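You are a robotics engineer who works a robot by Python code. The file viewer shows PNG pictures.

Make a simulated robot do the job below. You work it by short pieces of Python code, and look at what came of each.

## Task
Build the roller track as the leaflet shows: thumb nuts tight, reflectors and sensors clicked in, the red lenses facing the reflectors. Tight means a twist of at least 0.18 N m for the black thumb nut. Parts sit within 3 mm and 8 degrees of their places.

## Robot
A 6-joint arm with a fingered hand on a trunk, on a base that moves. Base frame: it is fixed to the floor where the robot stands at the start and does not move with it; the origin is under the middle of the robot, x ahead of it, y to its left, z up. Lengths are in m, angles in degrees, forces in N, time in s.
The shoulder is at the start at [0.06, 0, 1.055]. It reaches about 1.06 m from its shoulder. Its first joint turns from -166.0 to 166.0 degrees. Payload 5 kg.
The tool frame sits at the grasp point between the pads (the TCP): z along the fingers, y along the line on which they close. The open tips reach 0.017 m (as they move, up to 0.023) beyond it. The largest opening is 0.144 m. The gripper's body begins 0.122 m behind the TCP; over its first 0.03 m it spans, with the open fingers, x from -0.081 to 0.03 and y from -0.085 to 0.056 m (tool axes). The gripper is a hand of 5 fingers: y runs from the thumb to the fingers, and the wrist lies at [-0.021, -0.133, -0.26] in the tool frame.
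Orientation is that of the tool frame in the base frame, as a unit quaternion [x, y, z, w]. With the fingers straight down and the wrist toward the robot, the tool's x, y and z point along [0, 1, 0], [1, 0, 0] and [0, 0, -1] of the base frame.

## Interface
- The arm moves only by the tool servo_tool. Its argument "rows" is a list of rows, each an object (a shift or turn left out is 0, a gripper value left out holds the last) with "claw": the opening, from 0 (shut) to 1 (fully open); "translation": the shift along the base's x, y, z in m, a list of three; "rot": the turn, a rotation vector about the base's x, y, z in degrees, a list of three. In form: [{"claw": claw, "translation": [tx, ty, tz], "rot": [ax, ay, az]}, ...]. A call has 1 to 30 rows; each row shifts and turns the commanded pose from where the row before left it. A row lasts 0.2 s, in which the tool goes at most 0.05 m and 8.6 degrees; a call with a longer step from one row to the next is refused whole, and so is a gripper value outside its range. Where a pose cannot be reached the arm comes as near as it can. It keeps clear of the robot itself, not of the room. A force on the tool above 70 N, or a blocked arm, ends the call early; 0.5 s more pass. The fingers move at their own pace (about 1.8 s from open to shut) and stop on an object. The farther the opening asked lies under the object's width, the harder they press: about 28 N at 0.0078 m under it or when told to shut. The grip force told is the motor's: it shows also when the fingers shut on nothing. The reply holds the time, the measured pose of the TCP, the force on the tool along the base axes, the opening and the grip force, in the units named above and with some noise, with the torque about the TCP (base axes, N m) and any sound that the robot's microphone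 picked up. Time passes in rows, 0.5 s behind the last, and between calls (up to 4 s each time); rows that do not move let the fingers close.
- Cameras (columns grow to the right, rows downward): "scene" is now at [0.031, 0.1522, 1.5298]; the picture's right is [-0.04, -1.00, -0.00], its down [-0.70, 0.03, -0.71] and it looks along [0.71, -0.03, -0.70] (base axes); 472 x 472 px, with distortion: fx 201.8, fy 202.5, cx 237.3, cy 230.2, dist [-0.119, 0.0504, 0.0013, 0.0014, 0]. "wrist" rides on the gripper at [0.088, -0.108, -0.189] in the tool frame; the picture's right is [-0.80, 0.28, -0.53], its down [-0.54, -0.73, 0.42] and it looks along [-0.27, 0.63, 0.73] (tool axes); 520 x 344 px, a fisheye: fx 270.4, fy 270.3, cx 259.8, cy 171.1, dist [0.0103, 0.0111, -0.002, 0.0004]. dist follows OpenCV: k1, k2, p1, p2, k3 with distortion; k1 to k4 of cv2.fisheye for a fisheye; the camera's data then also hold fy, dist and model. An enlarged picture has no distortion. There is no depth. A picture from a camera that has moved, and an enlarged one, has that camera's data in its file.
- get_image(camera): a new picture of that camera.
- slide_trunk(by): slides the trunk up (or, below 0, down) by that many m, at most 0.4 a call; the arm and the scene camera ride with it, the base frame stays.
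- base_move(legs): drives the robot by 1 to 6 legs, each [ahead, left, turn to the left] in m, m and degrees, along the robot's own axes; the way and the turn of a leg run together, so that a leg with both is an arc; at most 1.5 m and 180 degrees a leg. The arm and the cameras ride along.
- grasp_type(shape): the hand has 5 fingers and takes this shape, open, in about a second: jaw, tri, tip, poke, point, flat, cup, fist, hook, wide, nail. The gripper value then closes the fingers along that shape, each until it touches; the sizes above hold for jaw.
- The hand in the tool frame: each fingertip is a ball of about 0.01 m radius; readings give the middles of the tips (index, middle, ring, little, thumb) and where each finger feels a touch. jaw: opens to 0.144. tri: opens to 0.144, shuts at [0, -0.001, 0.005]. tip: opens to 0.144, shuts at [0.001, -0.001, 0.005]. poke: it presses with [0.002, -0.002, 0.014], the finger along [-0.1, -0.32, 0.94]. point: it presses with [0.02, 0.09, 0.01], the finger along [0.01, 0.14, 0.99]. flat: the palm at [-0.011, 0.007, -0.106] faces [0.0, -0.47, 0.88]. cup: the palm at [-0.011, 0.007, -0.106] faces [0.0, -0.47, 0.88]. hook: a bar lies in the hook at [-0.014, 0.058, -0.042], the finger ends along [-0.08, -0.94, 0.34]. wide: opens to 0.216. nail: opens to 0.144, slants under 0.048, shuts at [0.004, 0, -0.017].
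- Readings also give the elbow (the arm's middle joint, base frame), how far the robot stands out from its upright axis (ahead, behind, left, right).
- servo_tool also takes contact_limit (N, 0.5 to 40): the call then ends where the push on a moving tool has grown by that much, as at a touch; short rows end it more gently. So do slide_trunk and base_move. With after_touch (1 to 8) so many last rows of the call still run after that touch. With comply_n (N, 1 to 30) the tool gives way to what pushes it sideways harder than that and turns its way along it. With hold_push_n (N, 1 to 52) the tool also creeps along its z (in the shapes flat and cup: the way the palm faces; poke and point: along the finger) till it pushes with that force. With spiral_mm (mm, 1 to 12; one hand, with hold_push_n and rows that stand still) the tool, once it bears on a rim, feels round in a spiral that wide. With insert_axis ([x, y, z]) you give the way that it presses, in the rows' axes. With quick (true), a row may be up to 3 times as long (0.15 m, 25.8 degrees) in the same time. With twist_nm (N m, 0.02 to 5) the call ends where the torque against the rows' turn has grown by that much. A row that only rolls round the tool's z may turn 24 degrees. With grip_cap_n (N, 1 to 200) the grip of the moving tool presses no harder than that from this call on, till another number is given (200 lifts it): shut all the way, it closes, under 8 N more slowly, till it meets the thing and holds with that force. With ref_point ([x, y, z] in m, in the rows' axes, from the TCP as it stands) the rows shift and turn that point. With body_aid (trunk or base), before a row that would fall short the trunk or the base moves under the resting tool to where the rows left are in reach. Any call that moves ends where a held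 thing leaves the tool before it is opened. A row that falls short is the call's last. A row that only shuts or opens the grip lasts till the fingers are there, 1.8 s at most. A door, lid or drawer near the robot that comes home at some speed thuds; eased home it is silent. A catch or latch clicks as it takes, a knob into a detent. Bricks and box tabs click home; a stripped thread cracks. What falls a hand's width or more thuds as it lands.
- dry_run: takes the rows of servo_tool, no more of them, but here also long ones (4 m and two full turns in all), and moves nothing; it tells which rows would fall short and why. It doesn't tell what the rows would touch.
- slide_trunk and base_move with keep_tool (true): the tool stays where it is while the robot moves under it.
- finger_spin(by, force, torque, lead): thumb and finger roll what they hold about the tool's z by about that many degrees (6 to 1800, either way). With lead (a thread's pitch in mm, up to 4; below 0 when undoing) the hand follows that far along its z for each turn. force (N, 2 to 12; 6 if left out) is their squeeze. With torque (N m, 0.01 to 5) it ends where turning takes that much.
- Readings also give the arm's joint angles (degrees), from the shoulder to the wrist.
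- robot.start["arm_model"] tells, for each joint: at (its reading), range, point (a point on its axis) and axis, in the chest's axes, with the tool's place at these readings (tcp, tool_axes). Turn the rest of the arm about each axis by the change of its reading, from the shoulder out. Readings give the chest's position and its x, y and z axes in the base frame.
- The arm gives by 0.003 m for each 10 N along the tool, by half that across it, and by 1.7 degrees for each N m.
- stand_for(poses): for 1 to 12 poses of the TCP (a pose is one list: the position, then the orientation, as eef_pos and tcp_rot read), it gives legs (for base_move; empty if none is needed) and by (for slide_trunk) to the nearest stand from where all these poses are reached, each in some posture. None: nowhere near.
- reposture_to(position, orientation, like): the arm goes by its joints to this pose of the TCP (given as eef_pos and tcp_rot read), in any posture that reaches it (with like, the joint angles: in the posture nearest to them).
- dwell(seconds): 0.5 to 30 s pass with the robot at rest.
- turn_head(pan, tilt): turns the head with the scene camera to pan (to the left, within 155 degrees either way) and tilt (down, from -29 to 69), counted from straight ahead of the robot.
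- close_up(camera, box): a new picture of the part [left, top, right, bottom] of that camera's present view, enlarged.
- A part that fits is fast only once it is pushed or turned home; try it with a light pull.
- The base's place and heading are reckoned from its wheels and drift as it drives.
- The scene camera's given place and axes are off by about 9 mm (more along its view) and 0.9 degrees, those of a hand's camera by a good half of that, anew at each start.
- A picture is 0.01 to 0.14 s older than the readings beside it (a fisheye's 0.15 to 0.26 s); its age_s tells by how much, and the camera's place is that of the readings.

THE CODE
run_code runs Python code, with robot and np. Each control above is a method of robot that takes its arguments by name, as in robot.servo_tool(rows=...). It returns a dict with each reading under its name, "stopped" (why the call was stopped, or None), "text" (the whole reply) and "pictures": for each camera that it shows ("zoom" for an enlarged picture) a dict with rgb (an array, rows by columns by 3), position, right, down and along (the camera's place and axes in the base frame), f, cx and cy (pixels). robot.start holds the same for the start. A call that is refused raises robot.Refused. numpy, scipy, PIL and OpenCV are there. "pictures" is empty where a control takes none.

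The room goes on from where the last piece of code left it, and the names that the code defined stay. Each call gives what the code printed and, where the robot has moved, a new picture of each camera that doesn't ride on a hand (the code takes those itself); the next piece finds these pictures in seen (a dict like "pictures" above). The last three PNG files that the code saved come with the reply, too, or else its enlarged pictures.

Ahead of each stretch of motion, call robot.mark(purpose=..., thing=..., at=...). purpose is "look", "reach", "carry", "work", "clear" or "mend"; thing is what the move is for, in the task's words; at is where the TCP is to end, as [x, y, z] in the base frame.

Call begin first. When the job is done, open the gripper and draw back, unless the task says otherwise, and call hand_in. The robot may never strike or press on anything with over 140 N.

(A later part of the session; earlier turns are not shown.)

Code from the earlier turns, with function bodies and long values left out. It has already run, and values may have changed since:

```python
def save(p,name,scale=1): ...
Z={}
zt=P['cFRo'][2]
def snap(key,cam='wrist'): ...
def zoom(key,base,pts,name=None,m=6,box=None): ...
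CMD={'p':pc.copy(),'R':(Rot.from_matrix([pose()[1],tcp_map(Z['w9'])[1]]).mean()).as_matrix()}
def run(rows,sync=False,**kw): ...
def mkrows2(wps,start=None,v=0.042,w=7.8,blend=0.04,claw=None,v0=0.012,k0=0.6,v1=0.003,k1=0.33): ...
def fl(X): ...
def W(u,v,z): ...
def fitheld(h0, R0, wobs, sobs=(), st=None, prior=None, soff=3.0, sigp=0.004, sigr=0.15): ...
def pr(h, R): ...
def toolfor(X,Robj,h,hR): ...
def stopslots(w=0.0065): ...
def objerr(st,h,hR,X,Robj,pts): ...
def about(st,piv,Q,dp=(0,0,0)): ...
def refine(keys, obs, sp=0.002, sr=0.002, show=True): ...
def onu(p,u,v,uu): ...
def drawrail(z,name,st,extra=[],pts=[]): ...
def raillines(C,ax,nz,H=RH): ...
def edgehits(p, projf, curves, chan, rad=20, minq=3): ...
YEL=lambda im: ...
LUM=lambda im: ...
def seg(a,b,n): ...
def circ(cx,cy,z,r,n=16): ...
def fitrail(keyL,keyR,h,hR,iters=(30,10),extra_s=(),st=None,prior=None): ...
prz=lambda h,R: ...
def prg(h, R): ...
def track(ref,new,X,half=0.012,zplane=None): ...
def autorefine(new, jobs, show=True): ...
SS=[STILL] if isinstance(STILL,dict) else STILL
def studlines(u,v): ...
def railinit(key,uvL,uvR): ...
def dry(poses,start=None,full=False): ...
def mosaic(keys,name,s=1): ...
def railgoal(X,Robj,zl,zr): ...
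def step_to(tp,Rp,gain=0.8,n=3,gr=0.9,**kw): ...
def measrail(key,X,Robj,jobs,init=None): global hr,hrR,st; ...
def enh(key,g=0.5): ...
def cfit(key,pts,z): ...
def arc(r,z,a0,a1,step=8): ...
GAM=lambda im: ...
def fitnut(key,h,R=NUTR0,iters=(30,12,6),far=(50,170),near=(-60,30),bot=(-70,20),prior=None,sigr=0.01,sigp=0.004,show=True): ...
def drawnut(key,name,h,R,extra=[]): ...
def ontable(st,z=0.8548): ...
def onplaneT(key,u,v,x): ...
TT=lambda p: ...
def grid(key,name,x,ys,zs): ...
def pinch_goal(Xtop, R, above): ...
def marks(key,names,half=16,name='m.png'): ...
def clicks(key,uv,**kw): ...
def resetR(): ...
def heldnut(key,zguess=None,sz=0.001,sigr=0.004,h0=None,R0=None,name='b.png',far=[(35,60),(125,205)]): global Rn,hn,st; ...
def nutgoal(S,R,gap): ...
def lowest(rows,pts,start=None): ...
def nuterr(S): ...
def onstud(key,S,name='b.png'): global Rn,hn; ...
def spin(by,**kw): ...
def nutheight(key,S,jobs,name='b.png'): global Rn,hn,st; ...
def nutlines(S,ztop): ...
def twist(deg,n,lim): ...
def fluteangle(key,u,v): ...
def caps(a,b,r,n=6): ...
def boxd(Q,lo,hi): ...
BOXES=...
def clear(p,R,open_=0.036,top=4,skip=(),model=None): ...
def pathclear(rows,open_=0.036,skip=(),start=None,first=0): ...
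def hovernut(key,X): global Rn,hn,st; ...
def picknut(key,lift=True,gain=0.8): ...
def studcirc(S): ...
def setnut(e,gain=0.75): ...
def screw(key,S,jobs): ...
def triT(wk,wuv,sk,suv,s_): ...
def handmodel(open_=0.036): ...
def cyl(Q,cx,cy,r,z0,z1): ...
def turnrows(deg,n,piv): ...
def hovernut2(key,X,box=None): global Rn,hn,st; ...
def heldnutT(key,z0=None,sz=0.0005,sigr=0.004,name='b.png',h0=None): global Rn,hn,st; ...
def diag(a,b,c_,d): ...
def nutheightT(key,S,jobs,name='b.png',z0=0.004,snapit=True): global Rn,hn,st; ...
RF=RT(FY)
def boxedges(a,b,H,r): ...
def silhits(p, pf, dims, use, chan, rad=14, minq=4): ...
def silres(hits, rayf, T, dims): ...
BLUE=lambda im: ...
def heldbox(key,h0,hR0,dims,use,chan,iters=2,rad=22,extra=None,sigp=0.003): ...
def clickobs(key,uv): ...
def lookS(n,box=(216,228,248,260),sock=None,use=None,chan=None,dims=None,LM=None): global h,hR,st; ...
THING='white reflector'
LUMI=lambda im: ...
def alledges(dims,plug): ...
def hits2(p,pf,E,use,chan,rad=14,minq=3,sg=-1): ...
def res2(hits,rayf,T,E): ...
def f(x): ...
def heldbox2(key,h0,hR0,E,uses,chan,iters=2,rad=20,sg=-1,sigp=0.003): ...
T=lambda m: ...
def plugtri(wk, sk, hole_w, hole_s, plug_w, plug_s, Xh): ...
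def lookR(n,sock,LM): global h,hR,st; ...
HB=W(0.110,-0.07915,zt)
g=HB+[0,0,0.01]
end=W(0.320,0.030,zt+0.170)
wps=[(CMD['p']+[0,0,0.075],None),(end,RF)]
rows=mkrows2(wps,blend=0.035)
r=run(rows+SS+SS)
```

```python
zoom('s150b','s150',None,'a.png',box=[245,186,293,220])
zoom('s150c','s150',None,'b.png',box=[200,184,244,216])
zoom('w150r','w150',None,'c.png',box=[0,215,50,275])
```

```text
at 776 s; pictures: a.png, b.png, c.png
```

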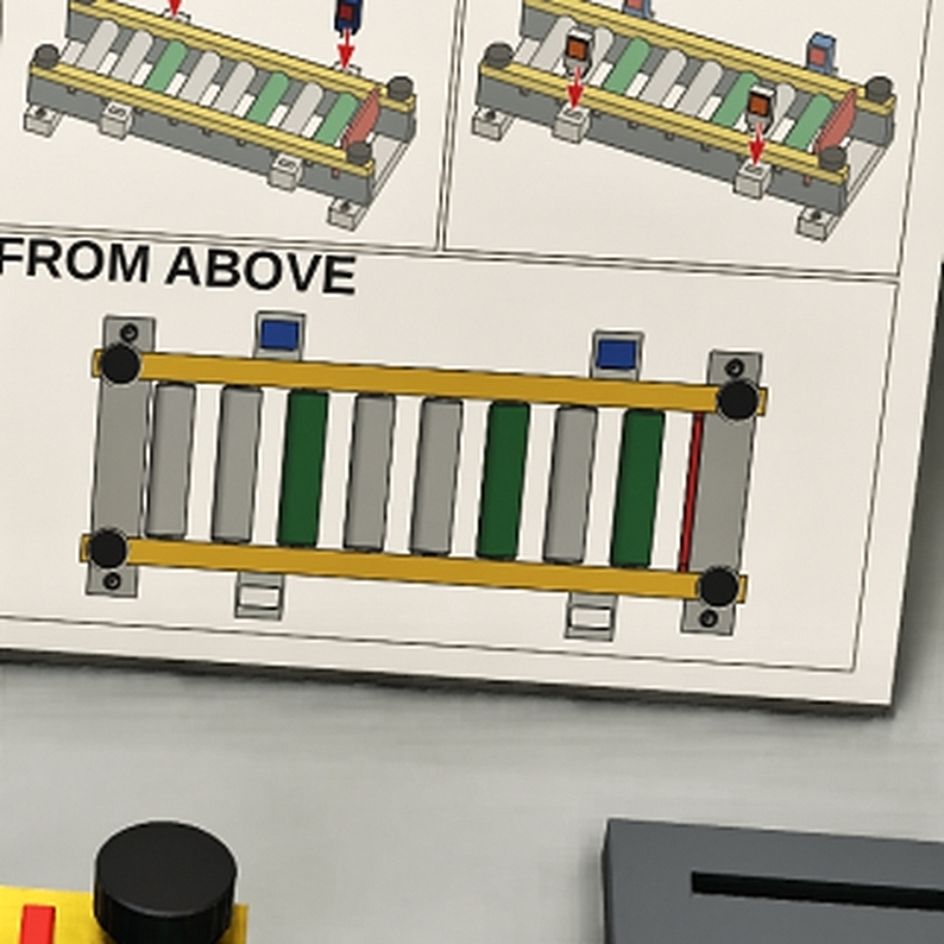

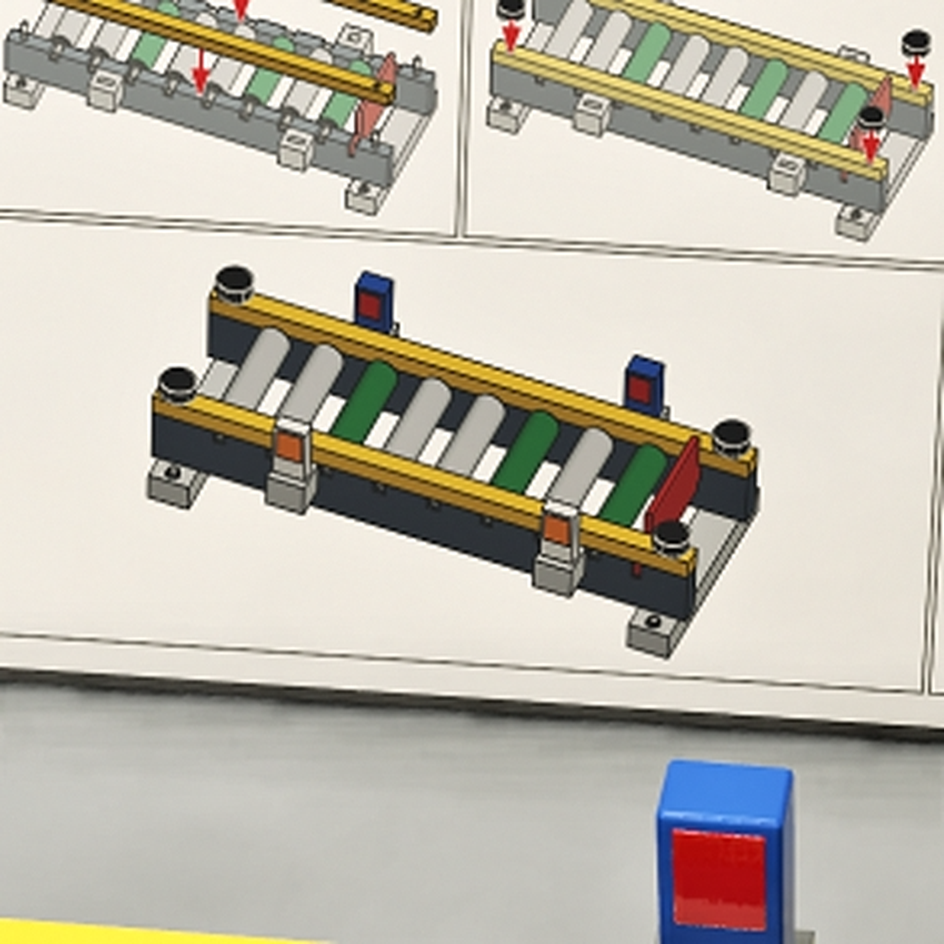

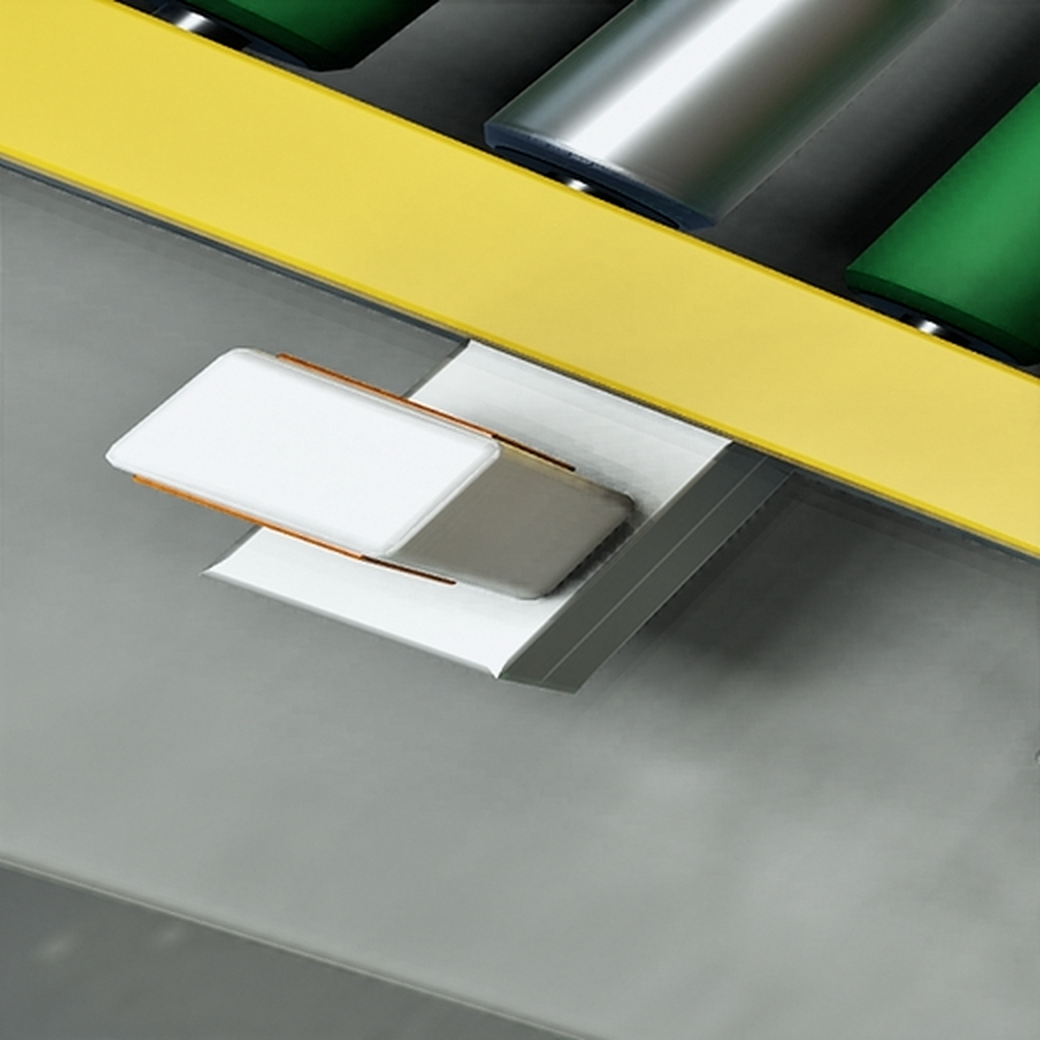

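```python
zoom('s150L','s150',[W(-0.205,-0.1,zt-0.04),W(-0.06,-0.1,zt-0.04),W(-0.205,0.09,zt+0.045),W(-0.06,0.09,zt+0.045)],'a.png',m=1)
zoom('s150R','s150',[W(0.205,-0.1,zt-0.04),W(0.06,-0.1,zt-0.04),W(0.205,0.09,zt+0.045),W(0.06,0.09,zt+0.045)],'b.png',m=1)
zoom('w150s','w150',None,'c.png',box=[60,120,140,215])
```

```text
at 776 s; pictures: a.png, b.png, c.png
```

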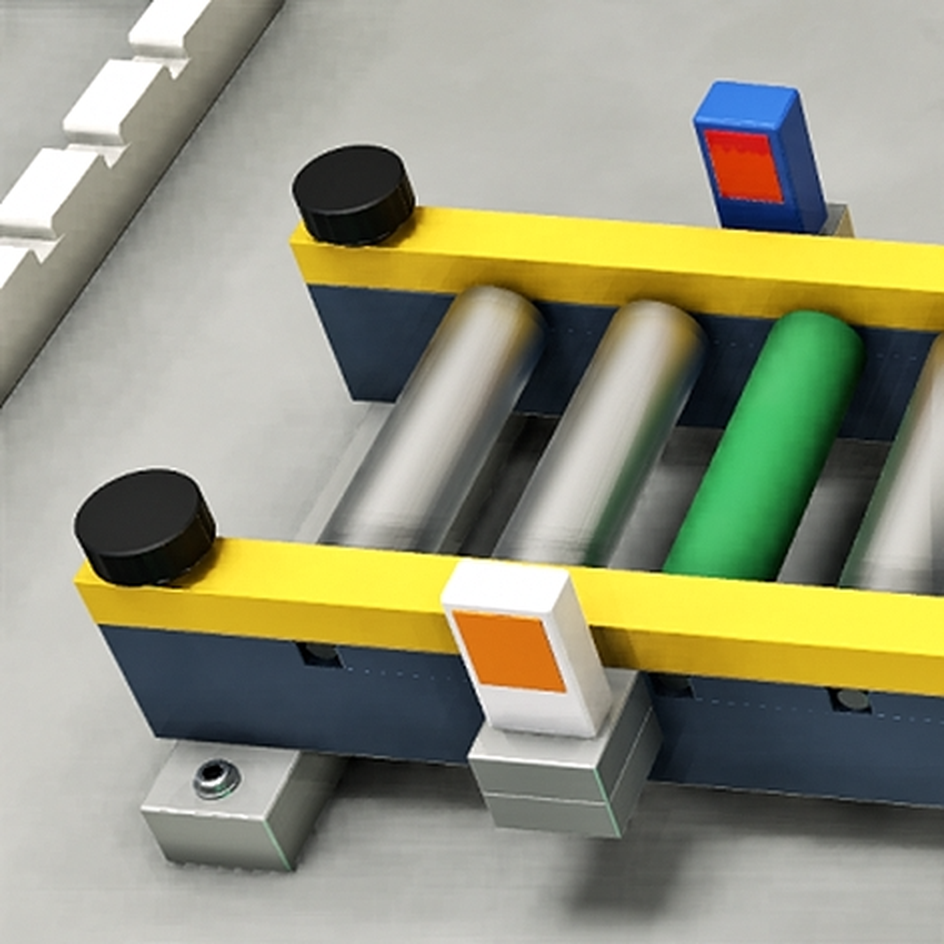

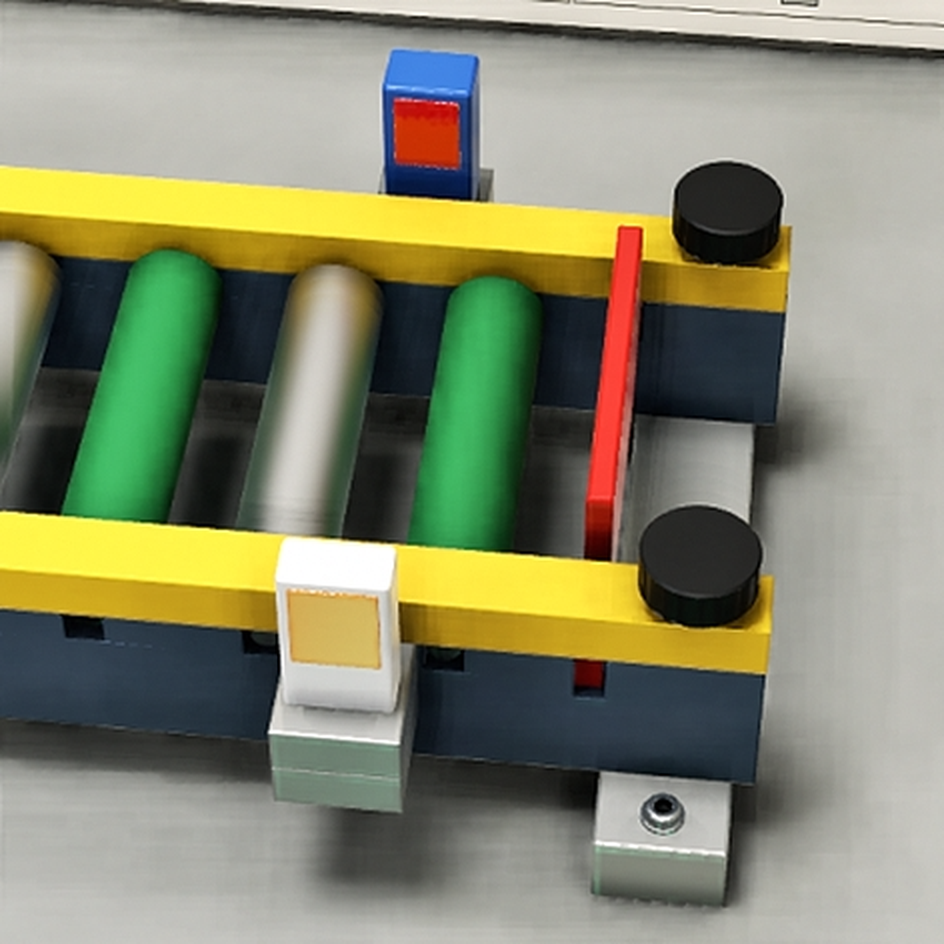

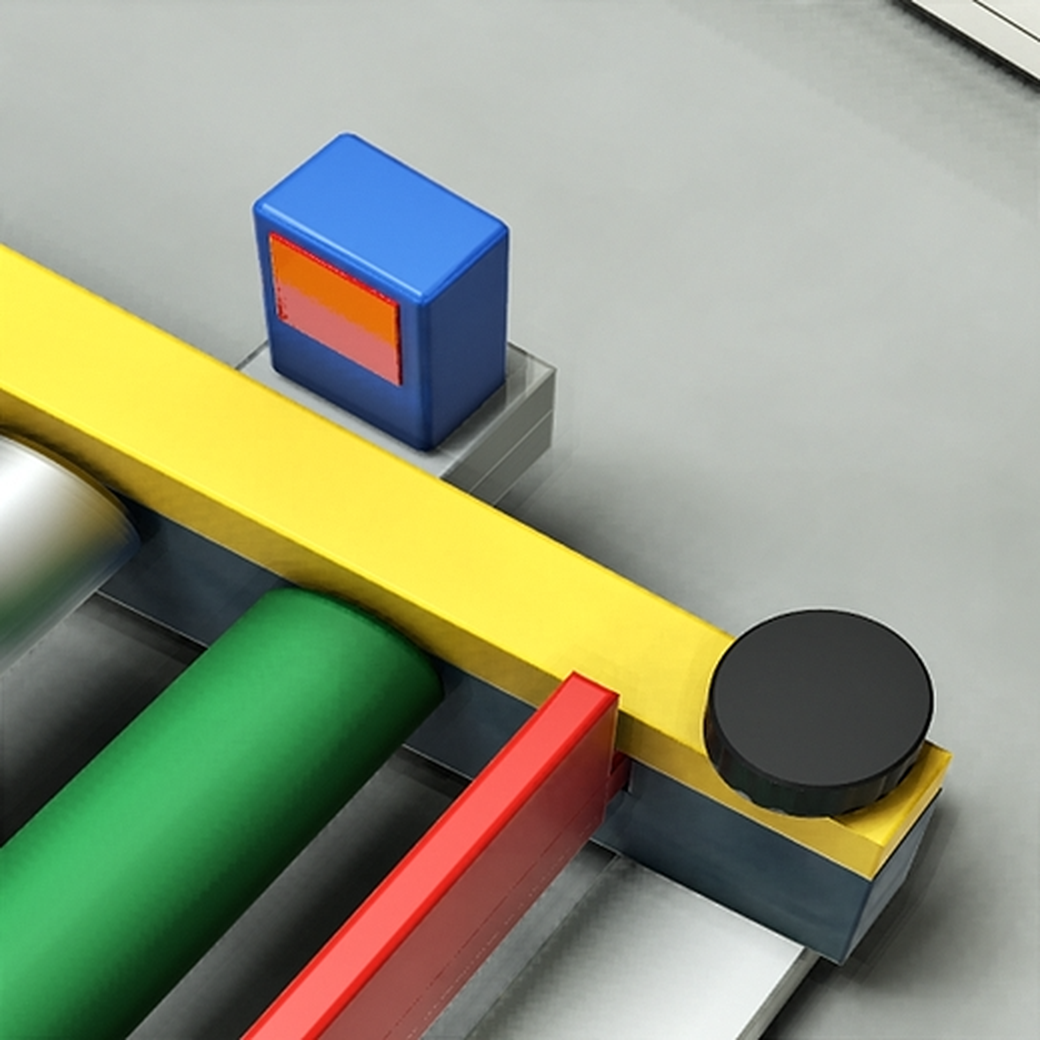

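Request:
hand_in()

```text
Handed in.
```

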